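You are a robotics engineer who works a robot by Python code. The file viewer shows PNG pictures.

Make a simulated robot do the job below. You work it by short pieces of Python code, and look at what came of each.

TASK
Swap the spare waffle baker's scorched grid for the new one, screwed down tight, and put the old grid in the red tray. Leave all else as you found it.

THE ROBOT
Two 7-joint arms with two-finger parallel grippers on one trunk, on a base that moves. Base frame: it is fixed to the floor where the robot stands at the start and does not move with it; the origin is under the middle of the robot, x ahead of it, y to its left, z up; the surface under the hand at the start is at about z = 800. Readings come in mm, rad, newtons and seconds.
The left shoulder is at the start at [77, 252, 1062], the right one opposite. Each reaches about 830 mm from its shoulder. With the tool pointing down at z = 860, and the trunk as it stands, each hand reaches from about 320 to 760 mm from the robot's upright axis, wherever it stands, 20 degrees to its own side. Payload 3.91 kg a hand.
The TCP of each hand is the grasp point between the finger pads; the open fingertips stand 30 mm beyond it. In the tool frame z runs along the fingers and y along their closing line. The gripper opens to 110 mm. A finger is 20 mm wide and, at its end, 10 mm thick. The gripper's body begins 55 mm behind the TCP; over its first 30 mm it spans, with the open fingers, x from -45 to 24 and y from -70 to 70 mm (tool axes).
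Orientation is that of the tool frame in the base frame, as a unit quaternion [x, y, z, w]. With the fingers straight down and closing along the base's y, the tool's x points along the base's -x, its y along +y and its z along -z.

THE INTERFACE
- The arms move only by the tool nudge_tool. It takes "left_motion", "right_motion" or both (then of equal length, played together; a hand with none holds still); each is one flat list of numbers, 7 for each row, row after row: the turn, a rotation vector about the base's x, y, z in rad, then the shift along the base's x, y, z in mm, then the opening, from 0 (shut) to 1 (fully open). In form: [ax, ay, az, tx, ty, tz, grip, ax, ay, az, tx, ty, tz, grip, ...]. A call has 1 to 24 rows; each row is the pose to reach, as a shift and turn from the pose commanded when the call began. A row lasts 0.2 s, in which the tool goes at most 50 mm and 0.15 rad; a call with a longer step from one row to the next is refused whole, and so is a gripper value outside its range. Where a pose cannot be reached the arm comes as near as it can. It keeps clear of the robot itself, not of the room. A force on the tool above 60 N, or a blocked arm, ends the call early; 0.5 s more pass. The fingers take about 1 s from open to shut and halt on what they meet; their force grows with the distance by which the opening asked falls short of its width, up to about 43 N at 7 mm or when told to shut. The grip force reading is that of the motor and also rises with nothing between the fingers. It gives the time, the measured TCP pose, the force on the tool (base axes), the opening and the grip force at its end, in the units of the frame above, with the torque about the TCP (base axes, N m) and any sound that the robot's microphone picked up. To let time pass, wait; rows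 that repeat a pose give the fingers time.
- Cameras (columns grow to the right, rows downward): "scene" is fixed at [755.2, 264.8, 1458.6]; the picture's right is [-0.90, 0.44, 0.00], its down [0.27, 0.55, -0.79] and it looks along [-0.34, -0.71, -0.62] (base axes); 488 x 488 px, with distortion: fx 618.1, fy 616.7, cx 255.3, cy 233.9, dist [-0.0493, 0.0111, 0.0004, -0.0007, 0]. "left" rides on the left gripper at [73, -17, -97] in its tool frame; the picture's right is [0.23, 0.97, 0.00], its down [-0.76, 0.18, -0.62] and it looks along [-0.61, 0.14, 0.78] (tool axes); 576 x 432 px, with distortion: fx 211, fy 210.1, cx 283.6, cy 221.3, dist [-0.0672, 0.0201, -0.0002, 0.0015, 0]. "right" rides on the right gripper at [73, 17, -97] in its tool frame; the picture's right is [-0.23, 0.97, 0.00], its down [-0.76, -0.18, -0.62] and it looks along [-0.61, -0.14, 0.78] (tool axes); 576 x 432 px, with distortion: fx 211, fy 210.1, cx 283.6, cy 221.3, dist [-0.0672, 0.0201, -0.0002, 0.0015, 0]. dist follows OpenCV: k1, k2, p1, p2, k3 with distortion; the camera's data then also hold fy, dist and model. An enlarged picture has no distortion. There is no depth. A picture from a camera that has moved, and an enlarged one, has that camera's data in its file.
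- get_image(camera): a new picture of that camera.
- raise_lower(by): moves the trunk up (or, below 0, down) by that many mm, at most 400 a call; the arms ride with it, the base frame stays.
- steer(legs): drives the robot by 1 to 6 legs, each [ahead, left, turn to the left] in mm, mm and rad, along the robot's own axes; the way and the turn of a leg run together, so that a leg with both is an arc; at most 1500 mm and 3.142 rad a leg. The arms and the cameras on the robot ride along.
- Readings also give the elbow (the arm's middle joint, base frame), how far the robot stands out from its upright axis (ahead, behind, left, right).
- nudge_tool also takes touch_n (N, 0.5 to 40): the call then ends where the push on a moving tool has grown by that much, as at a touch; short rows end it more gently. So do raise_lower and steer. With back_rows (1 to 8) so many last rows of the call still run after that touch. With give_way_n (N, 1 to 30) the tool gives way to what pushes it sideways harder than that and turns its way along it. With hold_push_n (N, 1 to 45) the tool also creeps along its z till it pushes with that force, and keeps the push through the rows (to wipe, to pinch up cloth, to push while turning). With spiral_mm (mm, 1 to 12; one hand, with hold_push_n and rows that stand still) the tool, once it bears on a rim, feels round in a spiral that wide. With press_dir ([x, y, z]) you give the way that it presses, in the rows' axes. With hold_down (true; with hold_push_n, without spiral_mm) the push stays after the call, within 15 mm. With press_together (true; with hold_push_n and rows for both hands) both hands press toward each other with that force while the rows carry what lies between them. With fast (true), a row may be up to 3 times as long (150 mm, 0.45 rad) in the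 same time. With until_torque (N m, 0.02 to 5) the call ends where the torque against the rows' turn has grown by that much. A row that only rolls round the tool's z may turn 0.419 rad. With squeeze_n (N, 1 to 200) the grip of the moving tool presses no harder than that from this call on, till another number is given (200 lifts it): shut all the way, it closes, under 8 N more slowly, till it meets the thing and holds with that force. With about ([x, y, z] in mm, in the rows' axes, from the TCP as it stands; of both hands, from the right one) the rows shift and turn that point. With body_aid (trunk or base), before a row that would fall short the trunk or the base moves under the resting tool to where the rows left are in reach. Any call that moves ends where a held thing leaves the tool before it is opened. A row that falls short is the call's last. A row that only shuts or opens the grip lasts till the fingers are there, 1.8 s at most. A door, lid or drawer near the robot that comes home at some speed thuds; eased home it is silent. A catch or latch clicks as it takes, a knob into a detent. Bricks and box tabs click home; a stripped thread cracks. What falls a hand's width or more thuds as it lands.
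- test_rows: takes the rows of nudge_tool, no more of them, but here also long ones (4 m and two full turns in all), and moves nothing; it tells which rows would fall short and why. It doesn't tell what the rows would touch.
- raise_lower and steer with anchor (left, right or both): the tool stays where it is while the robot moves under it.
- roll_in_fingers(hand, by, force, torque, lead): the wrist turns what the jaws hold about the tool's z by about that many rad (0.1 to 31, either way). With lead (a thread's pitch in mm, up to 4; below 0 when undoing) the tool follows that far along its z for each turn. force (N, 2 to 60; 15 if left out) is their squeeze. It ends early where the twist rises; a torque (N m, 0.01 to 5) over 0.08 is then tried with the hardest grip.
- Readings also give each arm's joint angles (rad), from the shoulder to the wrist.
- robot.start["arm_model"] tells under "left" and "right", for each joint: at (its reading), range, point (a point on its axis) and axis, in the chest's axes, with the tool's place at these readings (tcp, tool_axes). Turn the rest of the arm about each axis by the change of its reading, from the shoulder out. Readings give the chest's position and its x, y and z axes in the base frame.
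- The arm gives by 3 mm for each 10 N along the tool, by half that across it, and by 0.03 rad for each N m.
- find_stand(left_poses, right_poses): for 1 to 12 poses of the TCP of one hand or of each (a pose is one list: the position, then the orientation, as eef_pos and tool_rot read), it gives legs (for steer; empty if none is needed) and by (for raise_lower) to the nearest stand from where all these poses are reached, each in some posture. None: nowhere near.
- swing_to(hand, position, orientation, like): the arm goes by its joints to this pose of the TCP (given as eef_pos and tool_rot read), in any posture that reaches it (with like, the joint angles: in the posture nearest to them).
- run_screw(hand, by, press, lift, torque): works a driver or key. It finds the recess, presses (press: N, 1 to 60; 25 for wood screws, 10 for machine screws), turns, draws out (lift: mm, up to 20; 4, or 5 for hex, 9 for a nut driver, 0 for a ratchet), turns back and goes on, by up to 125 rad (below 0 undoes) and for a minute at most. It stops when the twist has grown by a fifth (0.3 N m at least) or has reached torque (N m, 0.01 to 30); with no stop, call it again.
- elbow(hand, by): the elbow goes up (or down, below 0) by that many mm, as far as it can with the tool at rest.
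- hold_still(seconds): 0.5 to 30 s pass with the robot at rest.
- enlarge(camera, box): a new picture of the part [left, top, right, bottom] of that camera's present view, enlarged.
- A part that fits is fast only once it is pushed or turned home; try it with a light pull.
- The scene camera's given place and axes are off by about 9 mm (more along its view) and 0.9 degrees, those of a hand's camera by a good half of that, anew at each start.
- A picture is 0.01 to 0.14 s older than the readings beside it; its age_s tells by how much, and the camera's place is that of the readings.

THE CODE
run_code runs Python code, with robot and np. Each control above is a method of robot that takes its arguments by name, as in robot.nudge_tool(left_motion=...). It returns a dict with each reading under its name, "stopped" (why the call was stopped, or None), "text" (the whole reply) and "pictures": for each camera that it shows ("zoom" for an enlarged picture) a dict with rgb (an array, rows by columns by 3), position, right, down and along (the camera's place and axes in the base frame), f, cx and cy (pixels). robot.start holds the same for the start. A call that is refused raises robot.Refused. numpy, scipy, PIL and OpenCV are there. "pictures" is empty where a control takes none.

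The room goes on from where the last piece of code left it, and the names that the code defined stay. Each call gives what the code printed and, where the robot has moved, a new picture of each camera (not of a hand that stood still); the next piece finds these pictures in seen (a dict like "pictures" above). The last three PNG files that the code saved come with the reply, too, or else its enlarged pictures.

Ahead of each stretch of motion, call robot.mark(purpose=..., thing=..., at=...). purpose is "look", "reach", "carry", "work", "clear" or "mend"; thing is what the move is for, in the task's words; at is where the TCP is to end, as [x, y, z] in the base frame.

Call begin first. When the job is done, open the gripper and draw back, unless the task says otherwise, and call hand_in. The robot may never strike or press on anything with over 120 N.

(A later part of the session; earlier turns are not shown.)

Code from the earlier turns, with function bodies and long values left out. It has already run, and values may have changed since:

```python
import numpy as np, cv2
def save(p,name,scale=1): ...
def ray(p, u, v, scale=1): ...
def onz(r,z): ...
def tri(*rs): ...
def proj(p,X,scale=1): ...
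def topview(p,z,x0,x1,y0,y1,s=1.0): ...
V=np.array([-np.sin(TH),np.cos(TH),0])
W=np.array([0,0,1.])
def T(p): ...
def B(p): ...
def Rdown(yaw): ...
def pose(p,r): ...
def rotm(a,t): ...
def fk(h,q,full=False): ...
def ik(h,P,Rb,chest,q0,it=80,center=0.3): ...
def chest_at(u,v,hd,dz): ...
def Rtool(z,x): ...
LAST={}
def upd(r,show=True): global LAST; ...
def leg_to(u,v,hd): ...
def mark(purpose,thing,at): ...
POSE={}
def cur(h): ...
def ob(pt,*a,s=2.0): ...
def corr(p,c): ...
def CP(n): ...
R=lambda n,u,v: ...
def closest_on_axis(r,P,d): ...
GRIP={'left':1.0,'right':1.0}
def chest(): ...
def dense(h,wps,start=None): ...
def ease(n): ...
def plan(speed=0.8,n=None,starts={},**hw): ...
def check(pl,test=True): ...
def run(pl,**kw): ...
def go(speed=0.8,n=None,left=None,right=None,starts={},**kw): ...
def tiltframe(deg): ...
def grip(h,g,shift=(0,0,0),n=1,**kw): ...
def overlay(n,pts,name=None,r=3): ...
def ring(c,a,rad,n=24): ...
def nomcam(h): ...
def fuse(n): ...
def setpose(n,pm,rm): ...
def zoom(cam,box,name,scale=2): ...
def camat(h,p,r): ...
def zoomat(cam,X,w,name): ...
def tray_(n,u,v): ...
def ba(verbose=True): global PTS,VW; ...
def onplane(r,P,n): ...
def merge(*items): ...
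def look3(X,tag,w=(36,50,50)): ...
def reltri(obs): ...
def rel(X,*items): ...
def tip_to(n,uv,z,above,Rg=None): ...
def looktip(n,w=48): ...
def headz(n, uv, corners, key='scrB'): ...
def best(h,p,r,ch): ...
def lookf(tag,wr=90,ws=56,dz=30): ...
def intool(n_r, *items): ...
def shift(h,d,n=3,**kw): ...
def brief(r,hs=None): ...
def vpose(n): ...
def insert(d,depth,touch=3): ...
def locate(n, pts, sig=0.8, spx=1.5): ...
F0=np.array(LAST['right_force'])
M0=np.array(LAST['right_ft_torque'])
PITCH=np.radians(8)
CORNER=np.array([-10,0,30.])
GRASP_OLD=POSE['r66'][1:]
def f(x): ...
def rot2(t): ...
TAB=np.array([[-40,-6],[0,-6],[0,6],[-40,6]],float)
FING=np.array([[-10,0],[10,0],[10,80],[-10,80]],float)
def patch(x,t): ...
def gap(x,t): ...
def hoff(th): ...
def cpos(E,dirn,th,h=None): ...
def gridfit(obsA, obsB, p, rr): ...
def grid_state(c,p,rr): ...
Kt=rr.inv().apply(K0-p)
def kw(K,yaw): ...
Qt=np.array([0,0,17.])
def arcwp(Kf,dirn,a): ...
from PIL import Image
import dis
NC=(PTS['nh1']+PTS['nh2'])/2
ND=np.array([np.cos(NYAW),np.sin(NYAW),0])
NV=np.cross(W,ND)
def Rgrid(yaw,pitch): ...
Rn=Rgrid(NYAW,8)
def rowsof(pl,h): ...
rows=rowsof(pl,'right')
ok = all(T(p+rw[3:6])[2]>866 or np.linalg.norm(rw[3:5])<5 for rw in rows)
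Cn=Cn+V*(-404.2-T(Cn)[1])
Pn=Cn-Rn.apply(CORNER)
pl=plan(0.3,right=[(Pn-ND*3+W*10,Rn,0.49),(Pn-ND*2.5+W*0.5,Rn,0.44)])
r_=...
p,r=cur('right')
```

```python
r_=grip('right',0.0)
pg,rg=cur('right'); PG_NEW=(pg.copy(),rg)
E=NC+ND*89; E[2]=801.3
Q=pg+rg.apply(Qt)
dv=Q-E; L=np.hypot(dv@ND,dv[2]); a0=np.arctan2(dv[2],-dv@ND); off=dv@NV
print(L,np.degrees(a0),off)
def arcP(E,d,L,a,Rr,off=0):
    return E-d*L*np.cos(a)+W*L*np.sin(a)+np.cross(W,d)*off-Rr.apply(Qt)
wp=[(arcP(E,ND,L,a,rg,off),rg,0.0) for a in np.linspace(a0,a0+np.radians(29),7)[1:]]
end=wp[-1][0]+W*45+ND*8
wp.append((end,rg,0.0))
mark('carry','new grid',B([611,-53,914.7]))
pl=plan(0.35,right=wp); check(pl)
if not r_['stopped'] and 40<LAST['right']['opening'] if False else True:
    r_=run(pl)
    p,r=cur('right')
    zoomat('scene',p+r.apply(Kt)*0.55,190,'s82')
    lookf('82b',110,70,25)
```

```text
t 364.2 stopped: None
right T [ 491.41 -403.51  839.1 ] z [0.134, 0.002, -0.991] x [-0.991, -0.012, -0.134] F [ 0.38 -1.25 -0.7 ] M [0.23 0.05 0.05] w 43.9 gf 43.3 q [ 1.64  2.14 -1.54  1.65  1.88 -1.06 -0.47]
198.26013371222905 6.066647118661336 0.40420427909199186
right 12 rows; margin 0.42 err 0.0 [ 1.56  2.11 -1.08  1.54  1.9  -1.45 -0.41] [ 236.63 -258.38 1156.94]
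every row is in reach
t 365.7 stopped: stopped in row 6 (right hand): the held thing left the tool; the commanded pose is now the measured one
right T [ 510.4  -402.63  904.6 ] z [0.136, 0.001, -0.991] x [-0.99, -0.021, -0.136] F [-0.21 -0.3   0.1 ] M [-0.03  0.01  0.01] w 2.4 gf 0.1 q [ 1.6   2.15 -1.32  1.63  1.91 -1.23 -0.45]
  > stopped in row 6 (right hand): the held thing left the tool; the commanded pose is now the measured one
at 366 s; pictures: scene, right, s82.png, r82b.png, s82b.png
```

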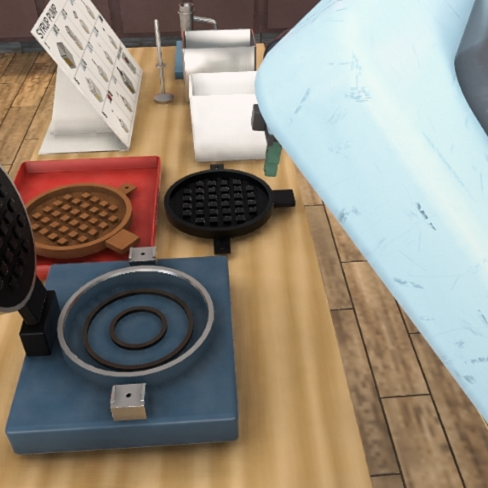

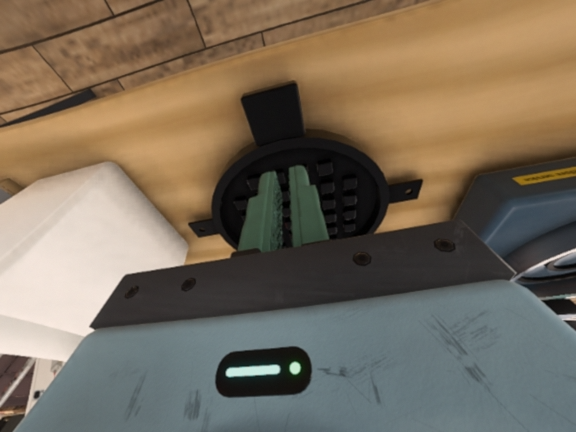

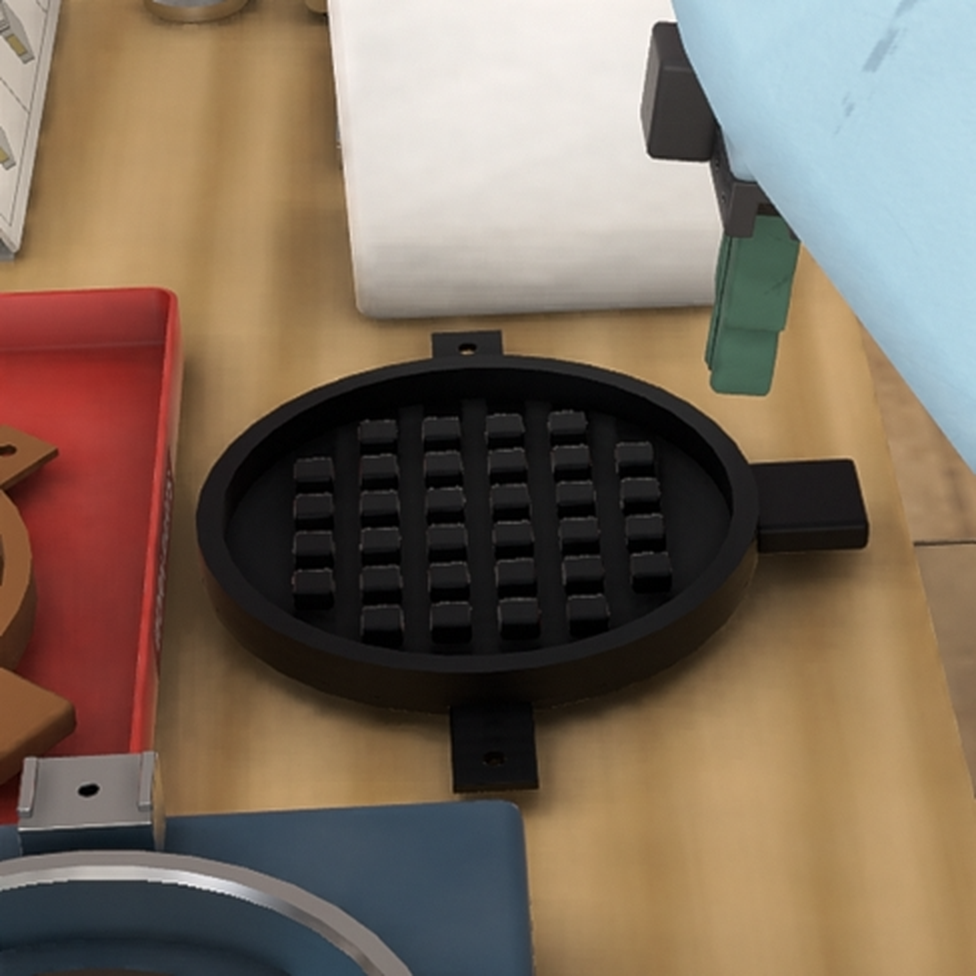

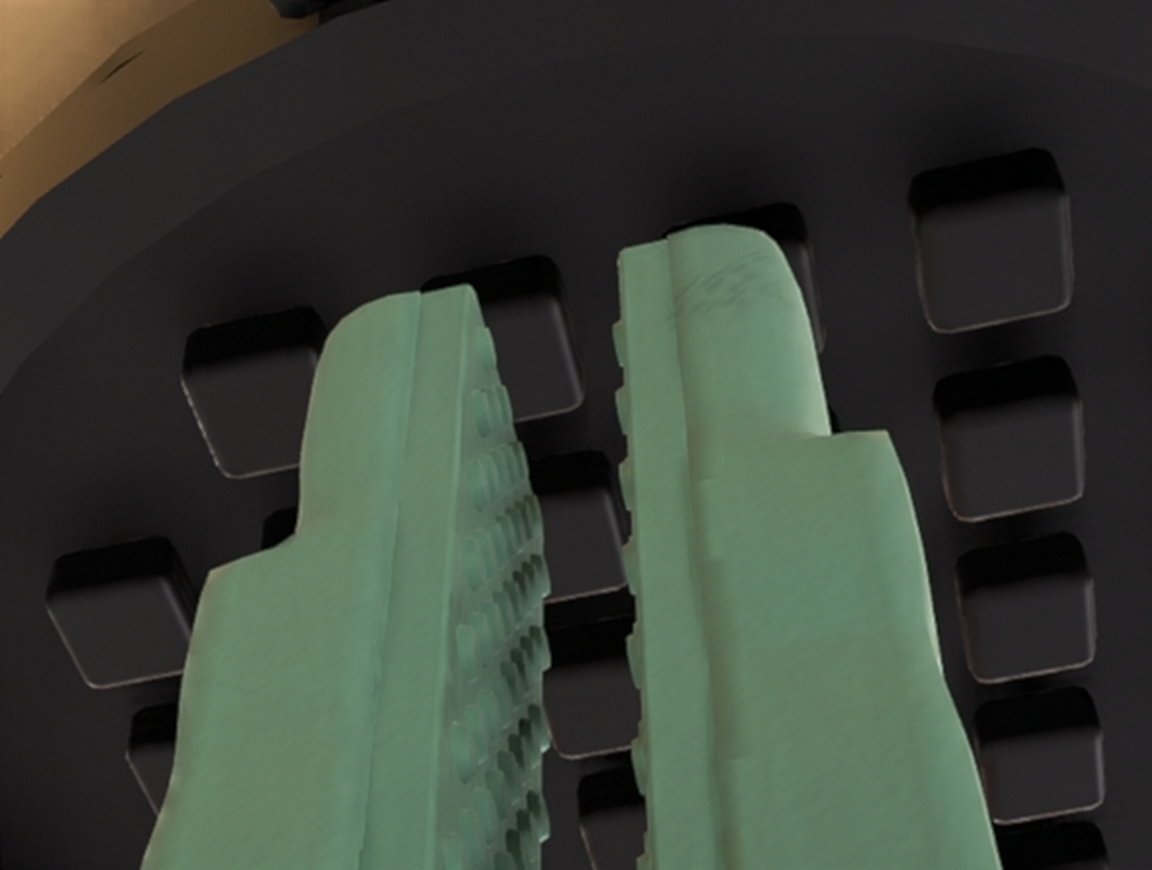

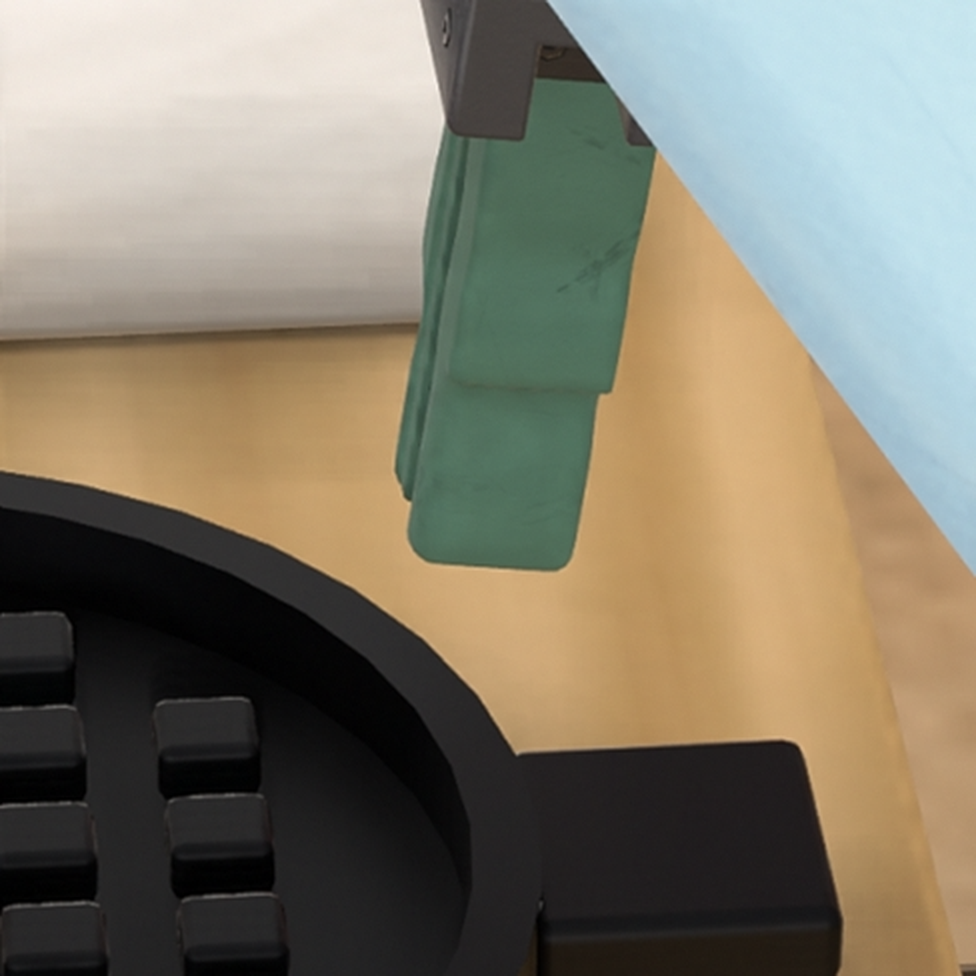

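```python
print(r_['text'])
for k,(h,p,r) in POSE.items():
    if h=='right' and k[0]=='r':
        z=r.apply([0,0,1]); y=r.apply([0,1,0])
        print(k,np.round(T(p),1),'z',np.round(T(z)-T(np.zeros(3)),2),'y',np.round(T(y)-T(np.zeros(3)),2))
import os,glob
print(sorted(glob.glob('*.png'),key=os.path.getmtime)[-70:], os.getcwd())
```

```text
t: 365.7
left_eef_pos: [730.7, 413.2, 1107.9]
left_tool_rot: [-0.32, 0.941, -0.102, 0.033]
left_force: [0.0, -1.2, -0.4]
left_ft_torque: [0.0, 0.02, -0.02]
left_grip_width: 32.1
left_grip_force: 43.1
left_joint angles: [2.702, 1.319, -1.346, 2.211, 2.119, -1.871, 1.969]
left_elbow: [622.9, 696.5, 1128.6]
right_eef_pos: [328.3, -561.1, 904.6]
right_tool_rot: [0.175, 0.982, -0.013, 0.067]
right_force: [-0.3, -0.2, 0.1]
right_ft_torque: [-0.02, 0.02, 0.01]
right_grip_width: 2.4
right_grip_force: 0.1
right_joint angles: [1.599, 2.152, -1.325, 1.627, 1.908, -1.227, -0.454]
right_elbow: [112.0, -317.2, 1155.0]
right joints allow a turn about the tool's z of: [4.014, -2.618]
trunk travel left (down, up): [-328.0, 186.0]
robot x, y, heading: [311.8, 196.1, -0.271]
stands out: [400.0, 311.0, 637.0, 780.0]
chest position: [370.6, 177.4, 1076.1]
chest axes: [[0.8165, -0.2272, -0.5308], [0.268, 0.9634, -0.0002], [0.5114, -0.1421, 0.8475]]
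stopped in row 6 (right hand): the held thing left the tool; the commanded pose is now the measured one
r1 [ 455.9 -265.8 1102.1] z [ 0. -0. -1.] y [-0.37  0.93 -0.  ]
r2 [ 455.9 -265.8 1102.1] z [ 0. -0. -1.] y [-0.37  0.93 -0.  ]
r3 [ 430.1 -448.1 1101.9] z [ 0. -0. -1.] y [ 0.22  0.98 -0.  ]
r4 [ 430.1 -448.1 1101.9] z [ 0. -0. -1.] y [ 0.22  0.98 -0.  ]
r5 [ 515.2 -118.6  942.2] z [ 0.01  0.06 -1.  ] y [-0.97  0.23 -0.  ]
r6 [ 515.2 -118.6  942.2] z [ 0.01  0.06 -1.  ] y [-0.97  0.23 -0.  ]
r7 [ 514.8 -109.3  833.2] z [ 0.01  0.06 -1.  ] y [-0.97  0.23 -0.  ]
r8 [ 558.1 -147.8 1017.4] z [ 0.15  0.69 -0.71] y [-0.97  0.23  0.01]
r9 [ 558.  -147.8 1017.2] z [ 0.15  0.69 -0.71] y [-0.97  0.23  0.01]
r20 [ 519.8 -269.1 1029.9] z [ 0.29  0.5  -0.82] y [-0.87  0.5  -0.  ]
r21 [ 495.  -334.4 1031.7] z [ 0.33  0.47 -0.82] y [-0.82  0.57  0.  ]
r26 [ 494.9 -334.2 1031.9] z [ 0.33  0.47 -0.82] y [-0.82  0.57 -0.  ]
r33 [ 617.5  113.3 1030.7] z [ 0.11  0.56 -0.82] y [-0.98  0.2  -0.  ]
r34 [719.1  75.1 934.2] z [-0.  0. -1.] y [-1. -0.  0.]
r35 [721.4  76.5 920.4] z [-0.    0.01 -1.  ] y [-1. -0.  0.]
r36 [720.6  76.6 926.8] z [-0. -0. -1.] y [ 0.51 -0.86  0.  ]
r37 [765.9 130.8 950.5] z [-0. -0. -1.] y [-0.93 -0.37  0.  ]
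r38 [765.9 130.8 950.5] z [-0. -0. -1.] y [-0.93 -0.37  0.  ]
r39 [765.9 130.8 950.5] z [-0. -0. -1.] y [-0.93 -0.37  0.  ]
r40 [898.9 280.6 860.8] z [ 0.  0. -1.] y [-0.97 -0.23 -0.  ]
r41 [898.9 280.6 860.8] z [ 0.  0. -1.] y [-0.97 -0.23 -0.  ]
r42 [896.8 278.9 845.8] z [ 0.  0. -1.] y [-0.97 -0.23 -0.  ]
r43 [896.8 278.9 845.8] z [ 0.  0. -1.] y [-0.97 -0.23 -0.  ]
r44 [897.4 279.5 844.1] z [ 0.  0. -1.] y [-0.97 -0.23 -0.  ]
r45 [ 721.4 -178.1  934.9] z [-0.01 -0.   -1.  ] y [-1.    0.07  0.  ]
r46 [ 723.5 -181.   921. ] z [-0. -0. -1.] y [-1.    0.07  0.  ]
r47 [ 722.8 -180.5  928.4] z [-0. -0. -1.] y [-0.23 -0.97  0.  ]
r48 [904.4 244.8 860.2] z [ 0. -0. -1.] y [-0.97 -0.22 -0.  ]
r49 [905.8 247.  846.9] z [ 0. -0. -1.] y [-0.97 -0.23 -0.  ]
r50 [905.8 247.  846.9] z [ 0. -0. -1.] y [-0.97 -0.23 -0.  ]
r51 [905.8 247.1 846.8] z [ 0. -0. -1.] y [-0.97 -0.23 -0.  ]
r52 [905.8 247.1 846.8] z [ 0. -0. -1.] y [-0.97 -0.23 -0.  ]
r53 [610.9 -51.7 937.2] z [ 0.01  0.   -1.  ] y [-0.01  1.    0.  ]
r54 [611.1 -53.1 914.2] z [-0.  0. -1.] y [-0.  1.  0.]
r55 [609.6 -54.  924.6] z [-0.02  0.   -1.  ] y [-0.  1.  0.]
r56 [610.3 -53.7 936. ] z [-0.01 -0.   -1.  ] y [-0.  1. -0.]
r58 [611.7 -54.2 916.9] z [ 0.03  0.01 -1.  ] y [-0.    1.    0.01]
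r59 [604.7 -53.1 935.5] z [ 0.   -0.03 -1.  ] y [-1.   -0.01 -0.  ]
r60 [607.1 -54.3 928.2] z [ 0.    0.01 -1.  ] y [-1. -0. -0.]
r61 [607.6 -52.6 945.2] z [ 0.02 -0.   -1.  ] y [-1.   -0.01 -0.02]
r62 [605.7 -53.1 933.6] z [ 0.03 -0.   -1.  ] y [-1.   -0.01 -0.03]
r63 [607.1 -54.6 931.2] z [ 0.03 -0.   -1.  ] y [-1.   -0.   -0.03]
r64 [610.2 -52.5 935. ] z [ 0.   -0.01 -1.  ] y [-0.01  1.   -0.01]
r65 [611.3 -53.3 914.5] z [ 0.14 -0.   -0.99] y [-0.01  1.   -0.  ]
r66 [611.3 -53.6 914.4] z [ 0.14 -0.   -0.99] y [-0.01  1.   -0.  ]
r67 [613.4 -53.9 929.2] z [ 0.12 -0.   -0.99] y [-0.01  1.   -0.  ]
r68 [609.8 -52.9 947.9] z [ 0.14  0.   -0.99] y [-0.01  1.    0.  ]
r69 [ 645.5  -54.8 1032.9] z [ 0.14  0.   -0.99] y [-0.01  1.    0.  ]
r70 [ 800.7 -315.4  964.7] z [ 0.11 -0.08 -0.99] y [0.64 0.77 0.  ]
r71 [ 775.  -293.6  856.9] z [ 0.13 -0.11 -0.99] y [ 0.63  0.78 -0.01]
r73 [ 773.2 -293.9  843.5] z [ 0.1  -0.09 -0.99] y [ 0.64  0.77 -0.  ]
r80 [ 487.3 -404.9  868.3] z [ 0.14  0.   -0.99] y [-0.01  1.   -0.  ]
r81 [ 492.5 -403.3  839. ] z [ 0.13  0.   -0.99] y [-0.01  1.   -0.  ]
r82b [ 511.1 -402.4  904.6] z [ 0.14  0.   -0.99] y [-0.02  1.   -0.  ]
['r52.png', 's52.png', 's52_o.png', 'r53.png', 's53.png', 'r54.png', 's54.png', 's54b.png', 'r55.png', 's55.png', 'r56.png', 's56.png', 's57.png', 's58.png', 'r58.png', 'r59.png', 's59.png', 's59b.png', 'r60.png', 's60.png', 'r61.png', 's61.png', 's62b.png', 'r62.png', 's62.png', 'cmp.png', 'r60c.png', 's63b.png', 'r63.png', 's63.png', 'r64.png', 's64.png', 'r65.png', 's65.png', 'r66.png', 's66.png', 'r67.png', 's67.png', 's67b.png', 'r68.png', 's68.png', 's68b.png', 'r69.png', 's69.png', 's69b.png', 'g26.png', 'g30.png', 'r70.png', 's70.png', 's70b.png', 'sPA.png', 'sPB.png', 'sSeat.png', 'r71.png', 's71.png', 's71b.png', 's72b.png',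 'r73.png', 's73.png', 's73b.png', 'sc_now.png', 'r_now.png', 'l_now.png', 'r80.png', 's80.png', 'r81.png', 's81.png', 's82.png', 'r82b.png', 's82b.png'] /workdir/runs/start0
at 366 s; pictures: none, as the robot has not moved
```

```python
def sheet(names,out,cols=3,size=(640,560)):
    ims=[Image.open(n+'.png').convert('RGB') for n in names]
    rows=(len(ims)+cols-1)//cols
    S=Image.new('RGB',(cols*size[0],rows*size[1]))
    from PIL import ImageDraw
    for i,(n,im) in enumerate(zip(names,ims)):
        im=im.copy(); im.thumbnail(size); d=ImageDraw.Draw(im); d.text((5,5),n,fill=(255,0,0))
        S.paste(im,((i%cols)*size[0],(i//cols)*size[1]))
    S.save(out+'.png')
sheet(['s65','s66','s67','s68','s69','s70'],'sh1',3,(560,560))
sheet(['r65','r66','r67','r68','r69','r81'],'sh2',3,(576,432))
sheet(['s67b','s68b','s69b','s70b','s56','s61'],'sh3',3,(560,560))
```

```text
at 366 s; pictures: sh1.png, sh2.png, sh3.png
```

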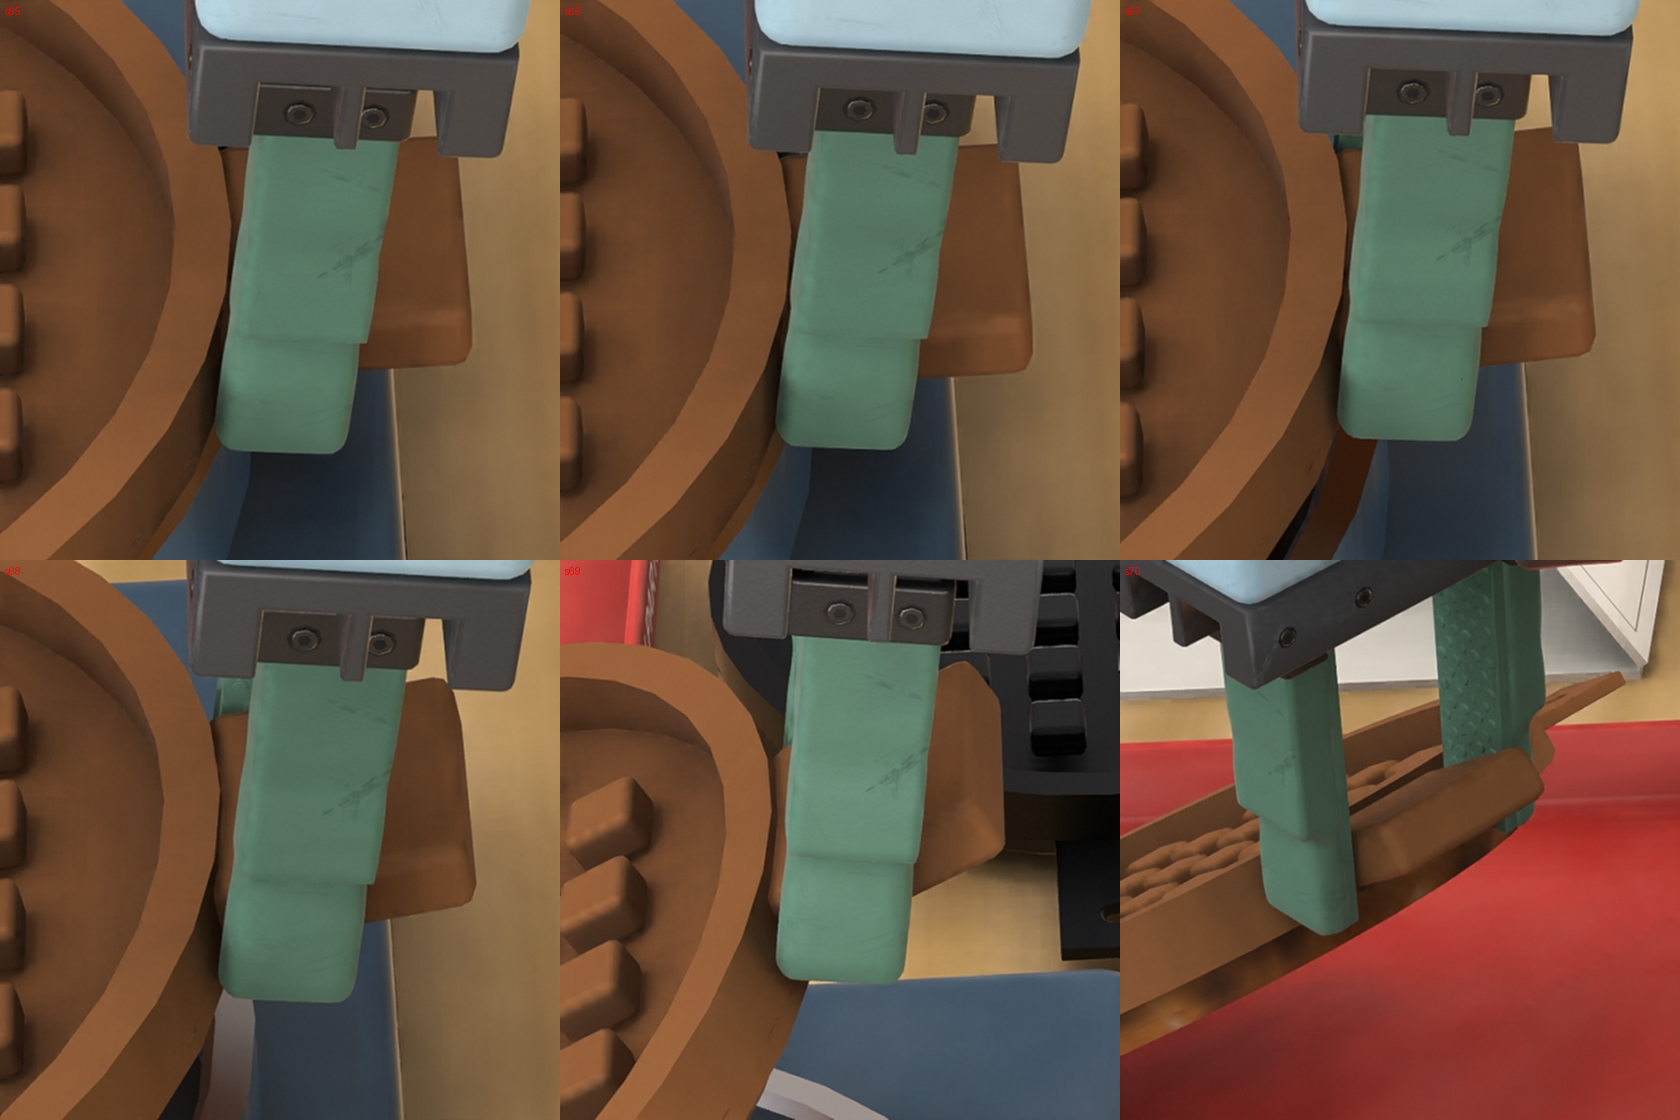

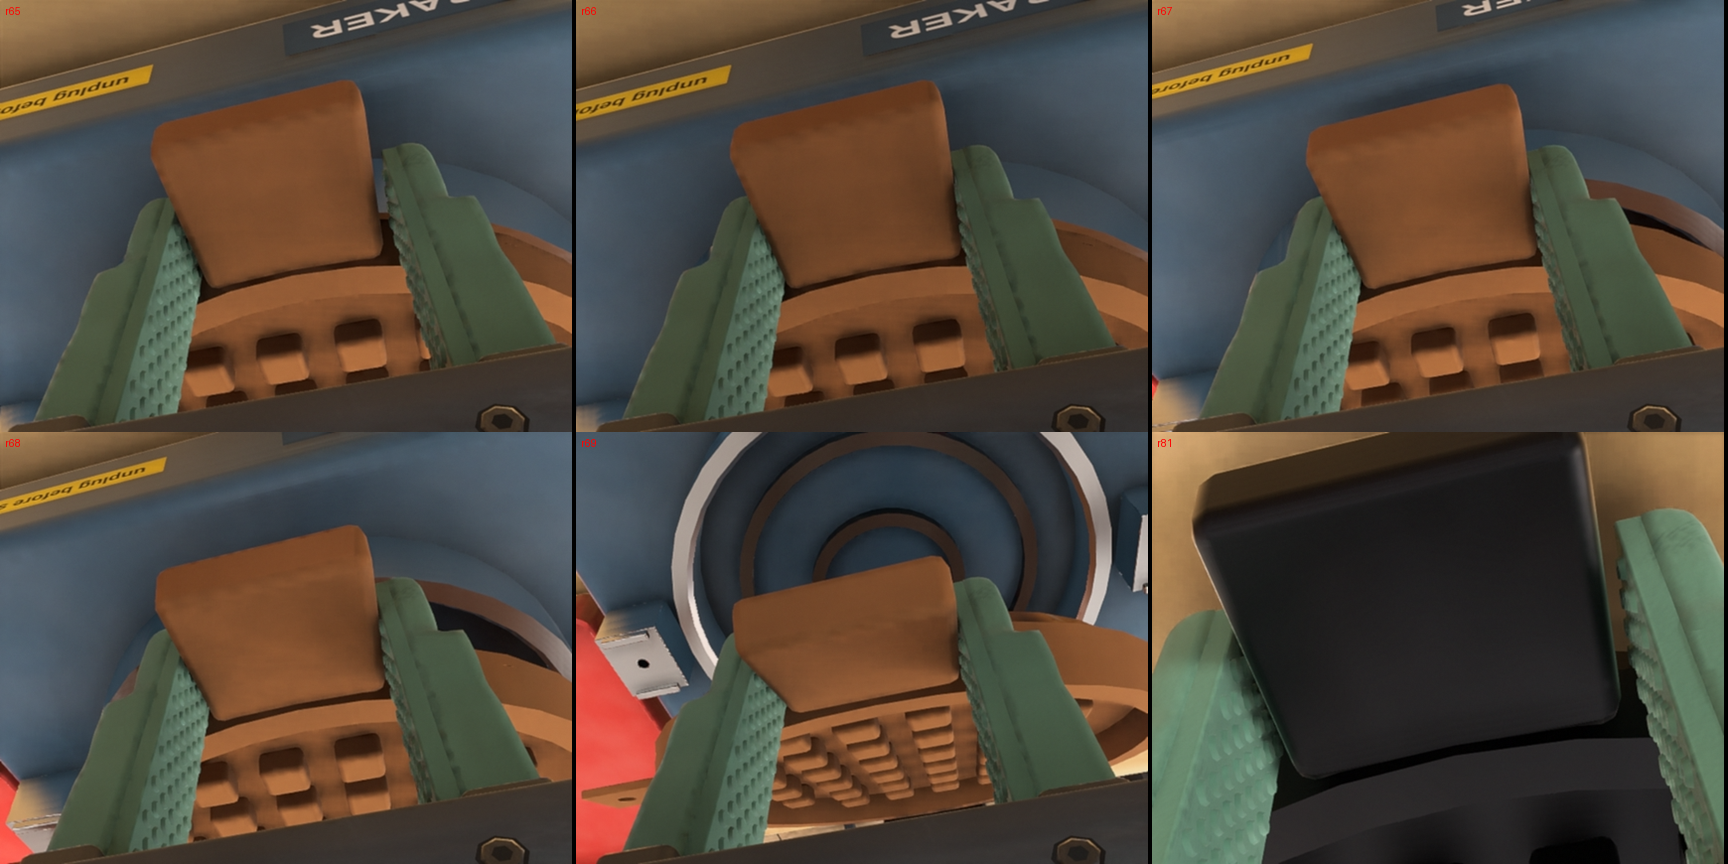

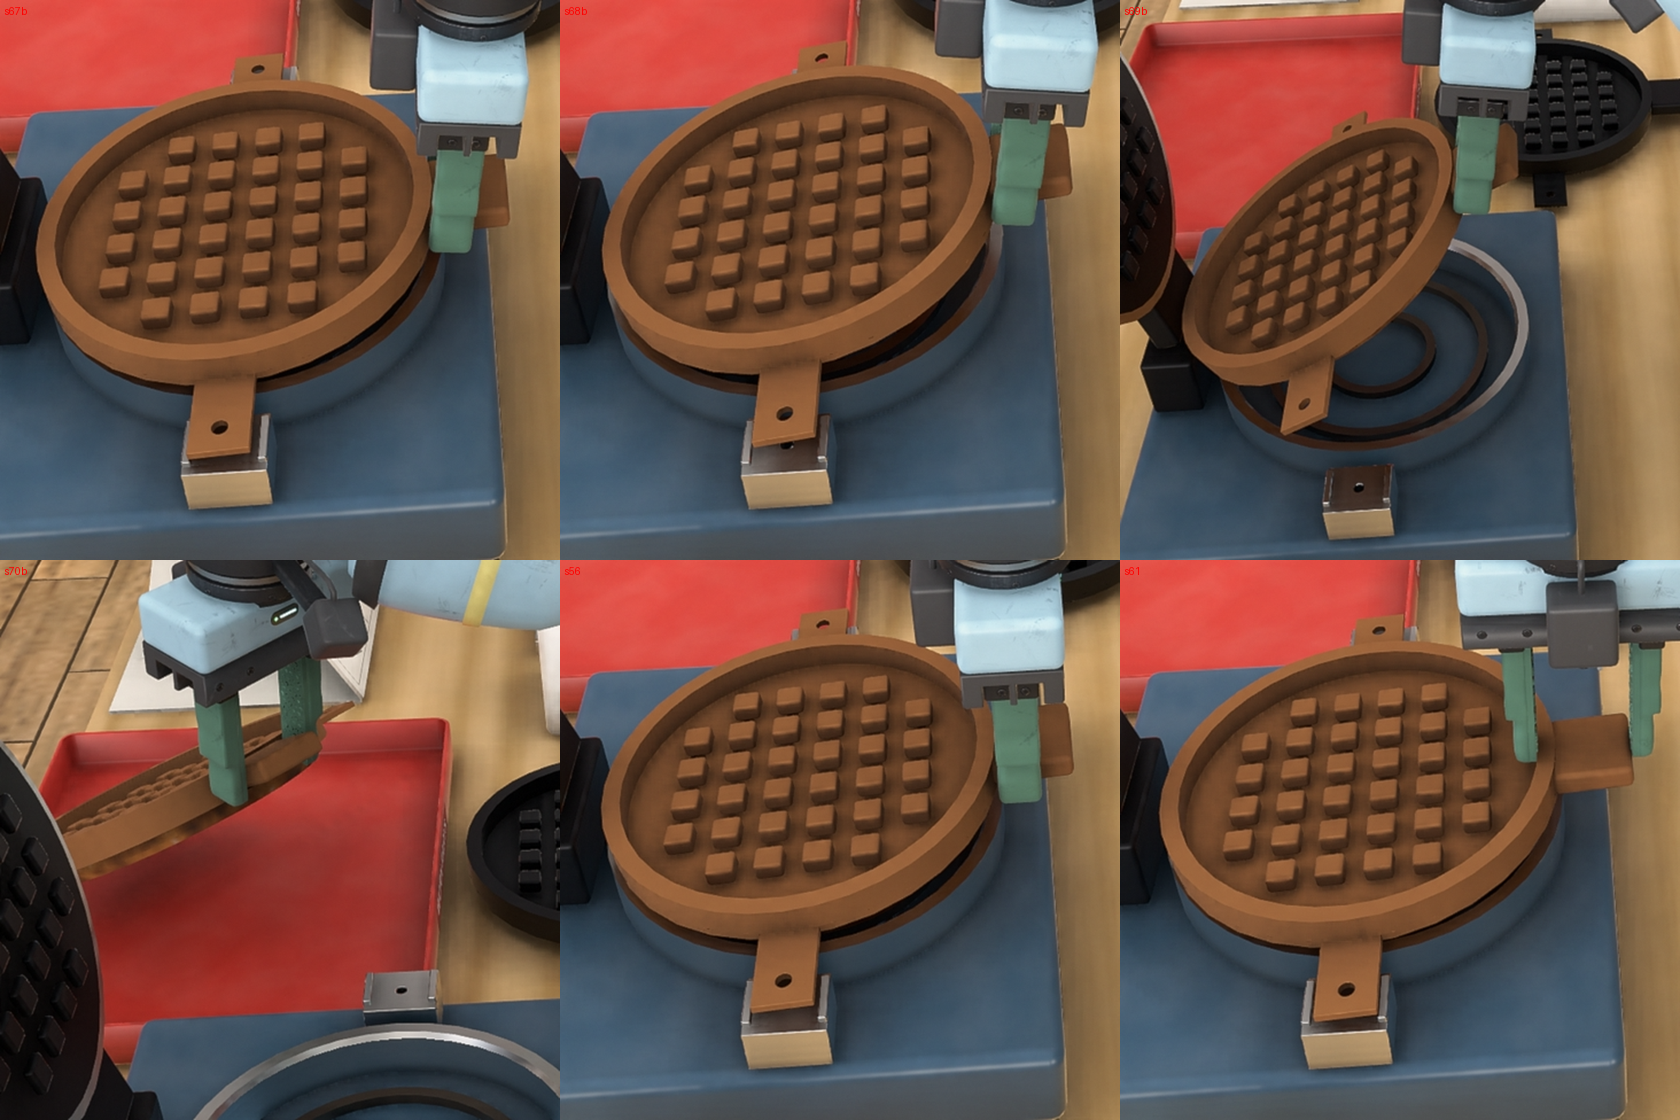

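```python
rows=rowsof(pl,'right')
for rw in rows: print(T(pg+rw[3:6]),rw[:3],rw[6])
print(GRIP)
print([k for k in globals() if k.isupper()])
dis.dis(grip)
zoom('right',[170,60,440,262],'r83')
```

```text
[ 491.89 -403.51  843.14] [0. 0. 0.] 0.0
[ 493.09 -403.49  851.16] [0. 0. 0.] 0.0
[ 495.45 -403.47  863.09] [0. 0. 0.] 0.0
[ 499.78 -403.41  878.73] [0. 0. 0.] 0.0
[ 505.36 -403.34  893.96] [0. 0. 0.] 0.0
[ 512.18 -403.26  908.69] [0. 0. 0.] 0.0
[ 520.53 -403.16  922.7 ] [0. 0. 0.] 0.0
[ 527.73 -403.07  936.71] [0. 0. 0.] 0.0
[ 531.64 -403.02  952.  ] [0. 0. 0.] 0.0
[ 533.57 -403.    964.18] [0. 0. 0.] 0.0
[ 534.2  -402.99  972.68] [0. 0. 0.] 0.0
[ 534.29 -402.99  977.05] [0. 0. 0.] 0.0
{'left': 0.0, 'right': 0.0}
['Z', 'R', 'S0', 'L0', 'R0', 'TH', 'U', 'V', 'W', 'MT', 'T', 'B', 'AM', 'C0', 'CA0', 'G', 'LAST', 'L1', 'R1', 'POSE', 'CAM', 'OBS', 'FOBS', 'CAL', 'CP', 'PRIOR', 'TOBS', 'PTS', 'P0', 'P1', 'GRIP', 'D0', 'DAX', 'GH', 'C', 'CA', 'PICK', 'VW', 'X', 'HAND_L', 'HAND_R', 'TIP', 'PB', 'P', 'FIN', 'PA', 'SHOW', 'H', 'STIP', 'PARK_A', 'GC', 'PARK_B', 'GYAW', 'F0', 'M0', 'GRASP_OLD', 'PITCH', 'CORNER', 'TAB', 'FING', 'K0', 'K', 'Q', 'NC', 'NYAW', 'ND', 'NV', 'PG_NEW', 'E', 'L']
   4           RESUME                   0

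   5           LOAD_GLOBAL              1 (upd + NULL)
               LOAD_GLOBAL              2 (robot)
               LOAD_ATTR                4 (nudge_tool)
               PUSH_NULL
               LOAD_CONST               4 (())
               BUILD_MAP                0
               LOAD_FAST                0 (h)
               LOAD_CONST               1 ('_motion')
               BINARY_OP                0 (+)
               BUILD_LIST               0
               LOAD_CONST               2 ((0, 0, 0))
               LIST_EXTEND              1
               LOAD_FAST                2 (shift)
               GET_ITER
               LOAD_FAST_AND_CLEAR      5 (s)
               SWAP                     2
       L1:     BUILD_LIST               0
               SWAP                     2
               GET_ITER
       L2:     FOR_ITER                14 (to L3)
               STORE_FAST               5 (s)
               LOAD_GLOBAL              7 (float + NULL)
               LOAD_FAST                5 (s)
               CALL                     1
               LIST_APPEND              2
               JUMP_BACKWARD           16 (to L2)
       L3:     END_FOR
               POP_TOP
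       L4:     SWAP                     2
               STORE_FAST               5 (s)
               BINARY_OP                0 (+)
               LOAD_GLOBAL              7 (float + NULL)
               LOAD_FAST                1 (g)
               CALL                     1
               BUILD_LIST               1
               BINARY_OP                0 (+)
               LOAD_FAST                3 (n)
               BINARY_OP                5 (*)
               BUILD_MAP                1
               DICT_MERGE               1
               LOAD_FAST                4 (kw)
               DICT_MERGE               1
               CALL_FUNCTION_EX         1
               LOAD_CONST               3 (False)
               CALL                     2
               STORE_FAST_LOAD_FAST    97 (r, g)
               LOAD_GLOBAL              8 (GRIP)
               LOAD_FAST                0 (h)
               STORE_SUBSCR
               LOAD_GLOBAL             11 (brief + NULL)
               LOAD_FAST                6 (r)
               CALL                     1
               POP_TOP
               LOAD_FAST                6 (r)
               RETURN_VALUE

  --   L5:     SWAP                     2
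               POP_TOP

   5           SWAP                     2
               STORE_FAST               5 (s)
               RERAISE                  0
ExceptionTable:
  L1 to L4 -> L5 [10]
at 366 s; pictures: r83.png
```

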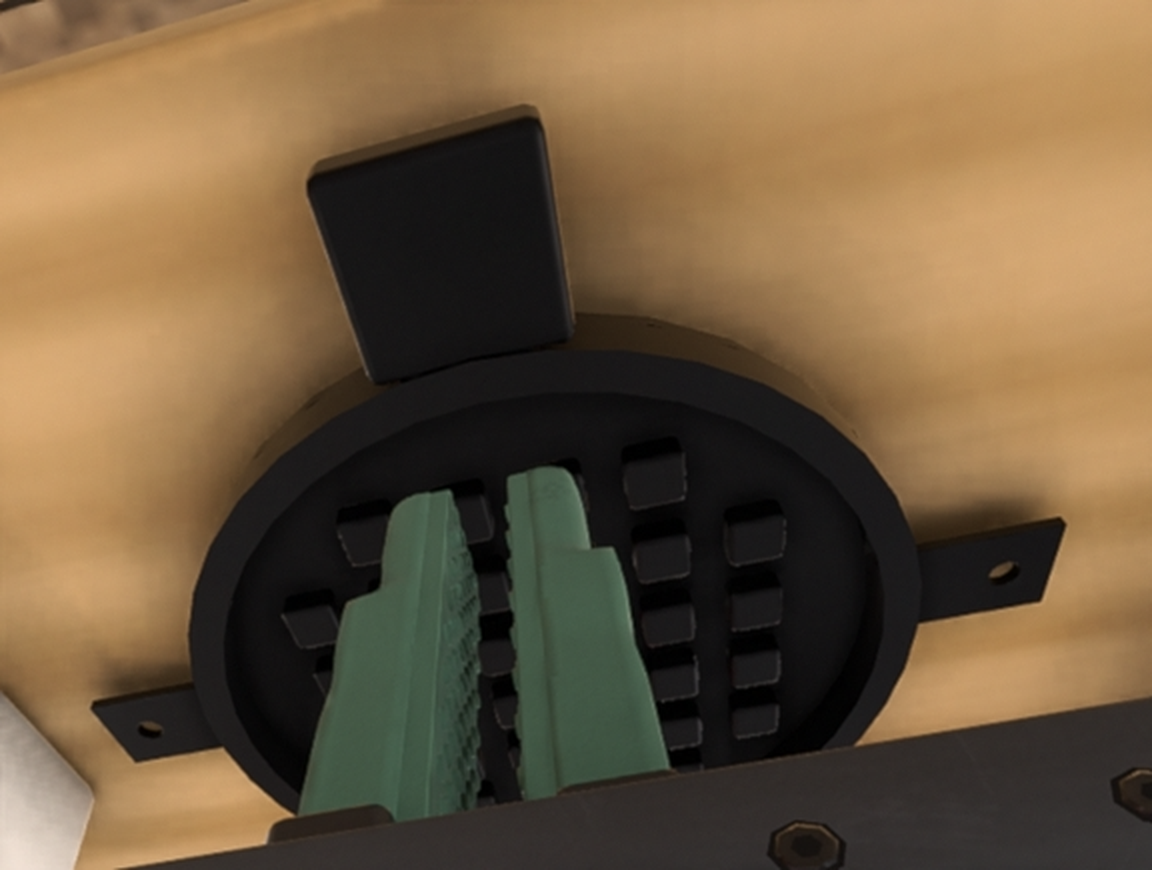

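```python
h1,e1=tri(R('r83',1005,572),R('s82',494,758)); h2,e2=tri(R('r83',150,728),R('s82',467,347))
print(T(h1),e1,T(h2),e2)
print(T(onz(R('r83',1005,572),812.6)),T(onz(R('r83',150,728),812.6)))
print(T(onz(R('s82',494,758),812.6)),T(onz(R('s82',467,347),812.6)))
print([np.round(T(onz(R('r83',*uv),824))[:2],1) for uv in [(309,195),(365,370),(544,130),(574,325)]])
print([np.round(T(onz(R('s82b',*uv),824.3))[:2],1) for uv in [(795,740),(838,910),(543,922)]])
print(GRASP_OLD, F0,M0,PITCH,TAB,FING)
```

```text
[ 604.81 -274.21  813.01] [0.22, 0.22] [ 607.68 -530.14  812.88] [0.68, 0.68]
[ 604.93 -273.93  812.6 ] [ 607.14 -529.63  812.6 ]
[ 604.98 -274.95  812.6 ] [ 607.97 -531.79  812.6 ]
[array([ 471.8, -424.8]), array([ 505. , -425.1]), array([ 471.1, -382.2]), array([ 505.4, -381.7])]
[array([ 469.7, -424.3]), array([ 468.9, -384. ]), array([ 507.5, -384.2])]
(array([ 549.65, -272.92,  914.36]), Rotation.from_matrix(array([[-0.93,  0.36,  0.13],
                            [ 0.35,  0.93, -0.05],
                            [-0.14, -0.  , -0.99]]))) [-0.6 -0.5  0.3] [ 0.    0.01 -0.03] 0.13962634015954636 [[-40.  -6.]
 [  0.  -6.]
 [  0.   6.]
 [-40.   6.]] [[-10.   0.]
 [ 10.   0.]
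 [ 10.  80.]
 [-10.  80.]]
at 366 s; pictures: none, as the robot has not moved
```

```python
NC=(h1+h2)/2; e=h1-h2; NYAW=np.arctan2(e[1],e[0])-np.pi/2
ND=np.array([np.cos(NYAW),np.sin(NYAW),0]); NV=np.cross(W,ND)
Rn=Rgrid(NYAW,8)
Cn=NC-ND*97.2; Cn[2]=806.2; Cn=Cn+V*(-403.5-T(Cn)[1])
Pn=Cn-Rn.apply(CORNER); print(T(Pn))
p,r=cur('right')
mark('mend','new grid',Pn)
GRIP['right']=0.3
pl=plan(0.25,right=[(Pn-ND*1.0+W*45,Rn,0.52),(Pn-ND*2.5+W*22,Rn,0.52),(Pn-ND*1.5+W*7,Rn,0.47),(Pn,Rn,0.45)])
for rw in rowsof(pl,'right'): print(T(p+rw[3:6]),rw[:3],round(rw[6],2))
r_=run(pl)
p,r=cur('right');print('corner',T(p+r.apply(CORNER)))
lookf('84',110,70,25)
```

```text
[ 494.97 -403.66  834.52]
[ 508.22 -402.77  902.57] [ 0. -0. -0.] 0.32
[ 504.12 -403.04  898.38] [ 0. -0. -0.] 0.36
[ 498.88 -403.39  891.75] [ 0.   -0.   -0.01] 0.42
[ 494.51 -403.65  882.35] [ 0.   -0.   -0.01] 0.5
[ 493.2  -403.68  872.2 ] [ 0.   -0.   -0.01] 0.52
[ 492.55 -403.69  861.25] [ 0.   -0.   -0.01] 0.52
[ 492.67 -403.68  850.44] [ 0.   -0.   -0.01] 0.5
[ 493.37 -403.68  842.41] [ 0.   -0.   -0.01] 0.47
[ 494.29 -403.67  837.13] [ 0.   -0.   -0.01] 0.46
[ 494.97 -403.66  834.52] [ 0.   -0.   -0.01] 0.45
t 368.2 stopped: None
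right T [ 496.18 -404.44  834.6 ] z [0.136, 0.002, -0.991] x [-0.991, -0.008, -0.136] F [0.34 0.24 0.5 ] M [ 0.02 -0.    0.02] w 48.7 gf 0.1 q [ 1.62  2.13 -1.54  1.64  1.89 -1.03 -0.47]
corner [ 510.16 -404.3   806.24]
at 368 s; pictures: scene, right, r84.png, s84.png
```

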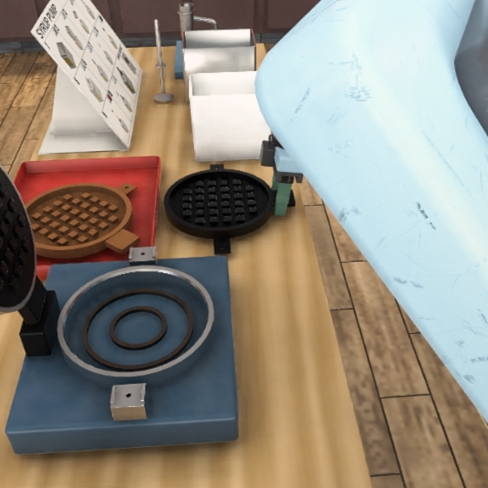

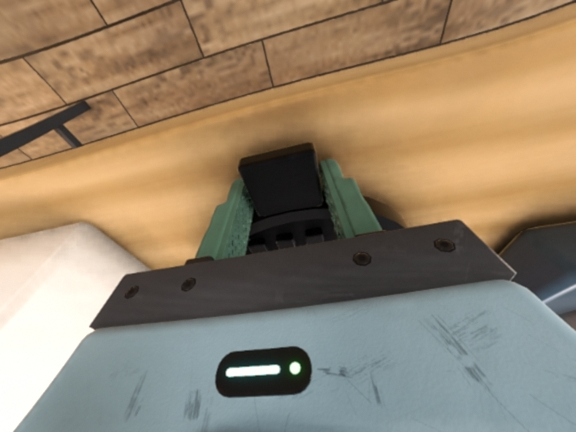

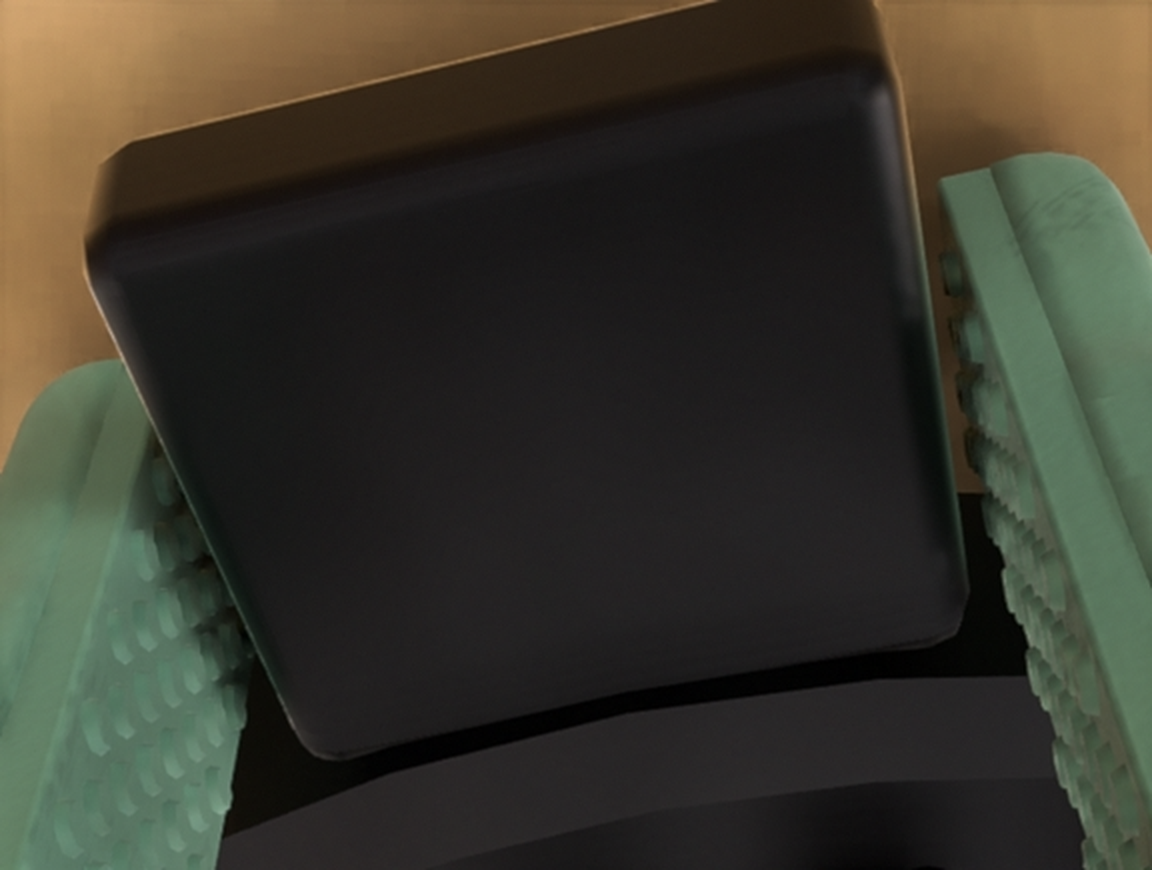

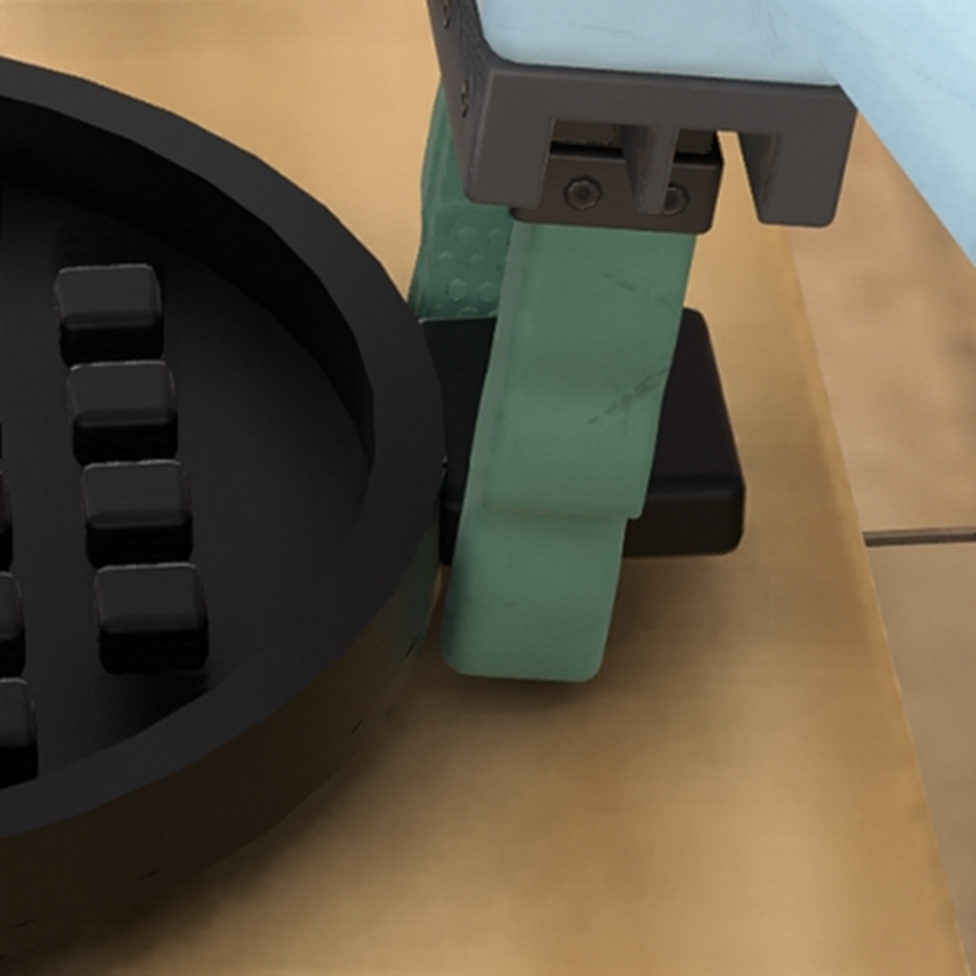

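```python
r_=grip('right',0.0)
pg,rg=cur('right'); PG_NEW=(pg.copy(),rg)
lookf('85',110,70,25)
E=NC+ND*89; E[2]=801.3
Q=pg+rg.apply(Qt)
dv=Q-E; L=np.hypot(dv@ND,dv[2]); a0=np.arctan2(dv[2],-dv@ND); off=dv@NV
print(L,np.degrees(a0),off)
mark('carry','new grid',B([611,-53,910]))
d=arcP(E,ND,L,a0+np.radians(4),rg,off)-pg
r_=shift('right',d,3)
lookf('86',110,70,25)
sheet(['r85','r86','s85','s86'],'sh1',2,(800,700))
```

```text
t 369.1 stopped: None
right T [ 494.38 -403.96  834.1 ] z [0.136, 0.002, -0.991] x [-0.991, -0.008, -0.136] F [0.24 0.2  0.8 ] M [-0.22  0.12 -0.11] w 43.7 gf 42.9 q [ 1.62  2.13 -1.54  1.64  1.89 -1.03 -0.47]
199.20412143262564 4.594691898667856 -0.5256757153123828
t 370.1 stopped: None
right T [ 497.68 -405.25  846.  ] z [0.124, -0.0, -0.992] x [-0.992, -0.009, -0.124] F [-0.61  0.19 -5.3 ] M [-0.03  0.41  0.06] w 43.7 gf 42.9 q [ 1.61  2.13 -1.5   1.64  1.89 -1.08 -0.46]
at 370 s; pictures: scene, right, r86.png, s86.png, sh1.png
```

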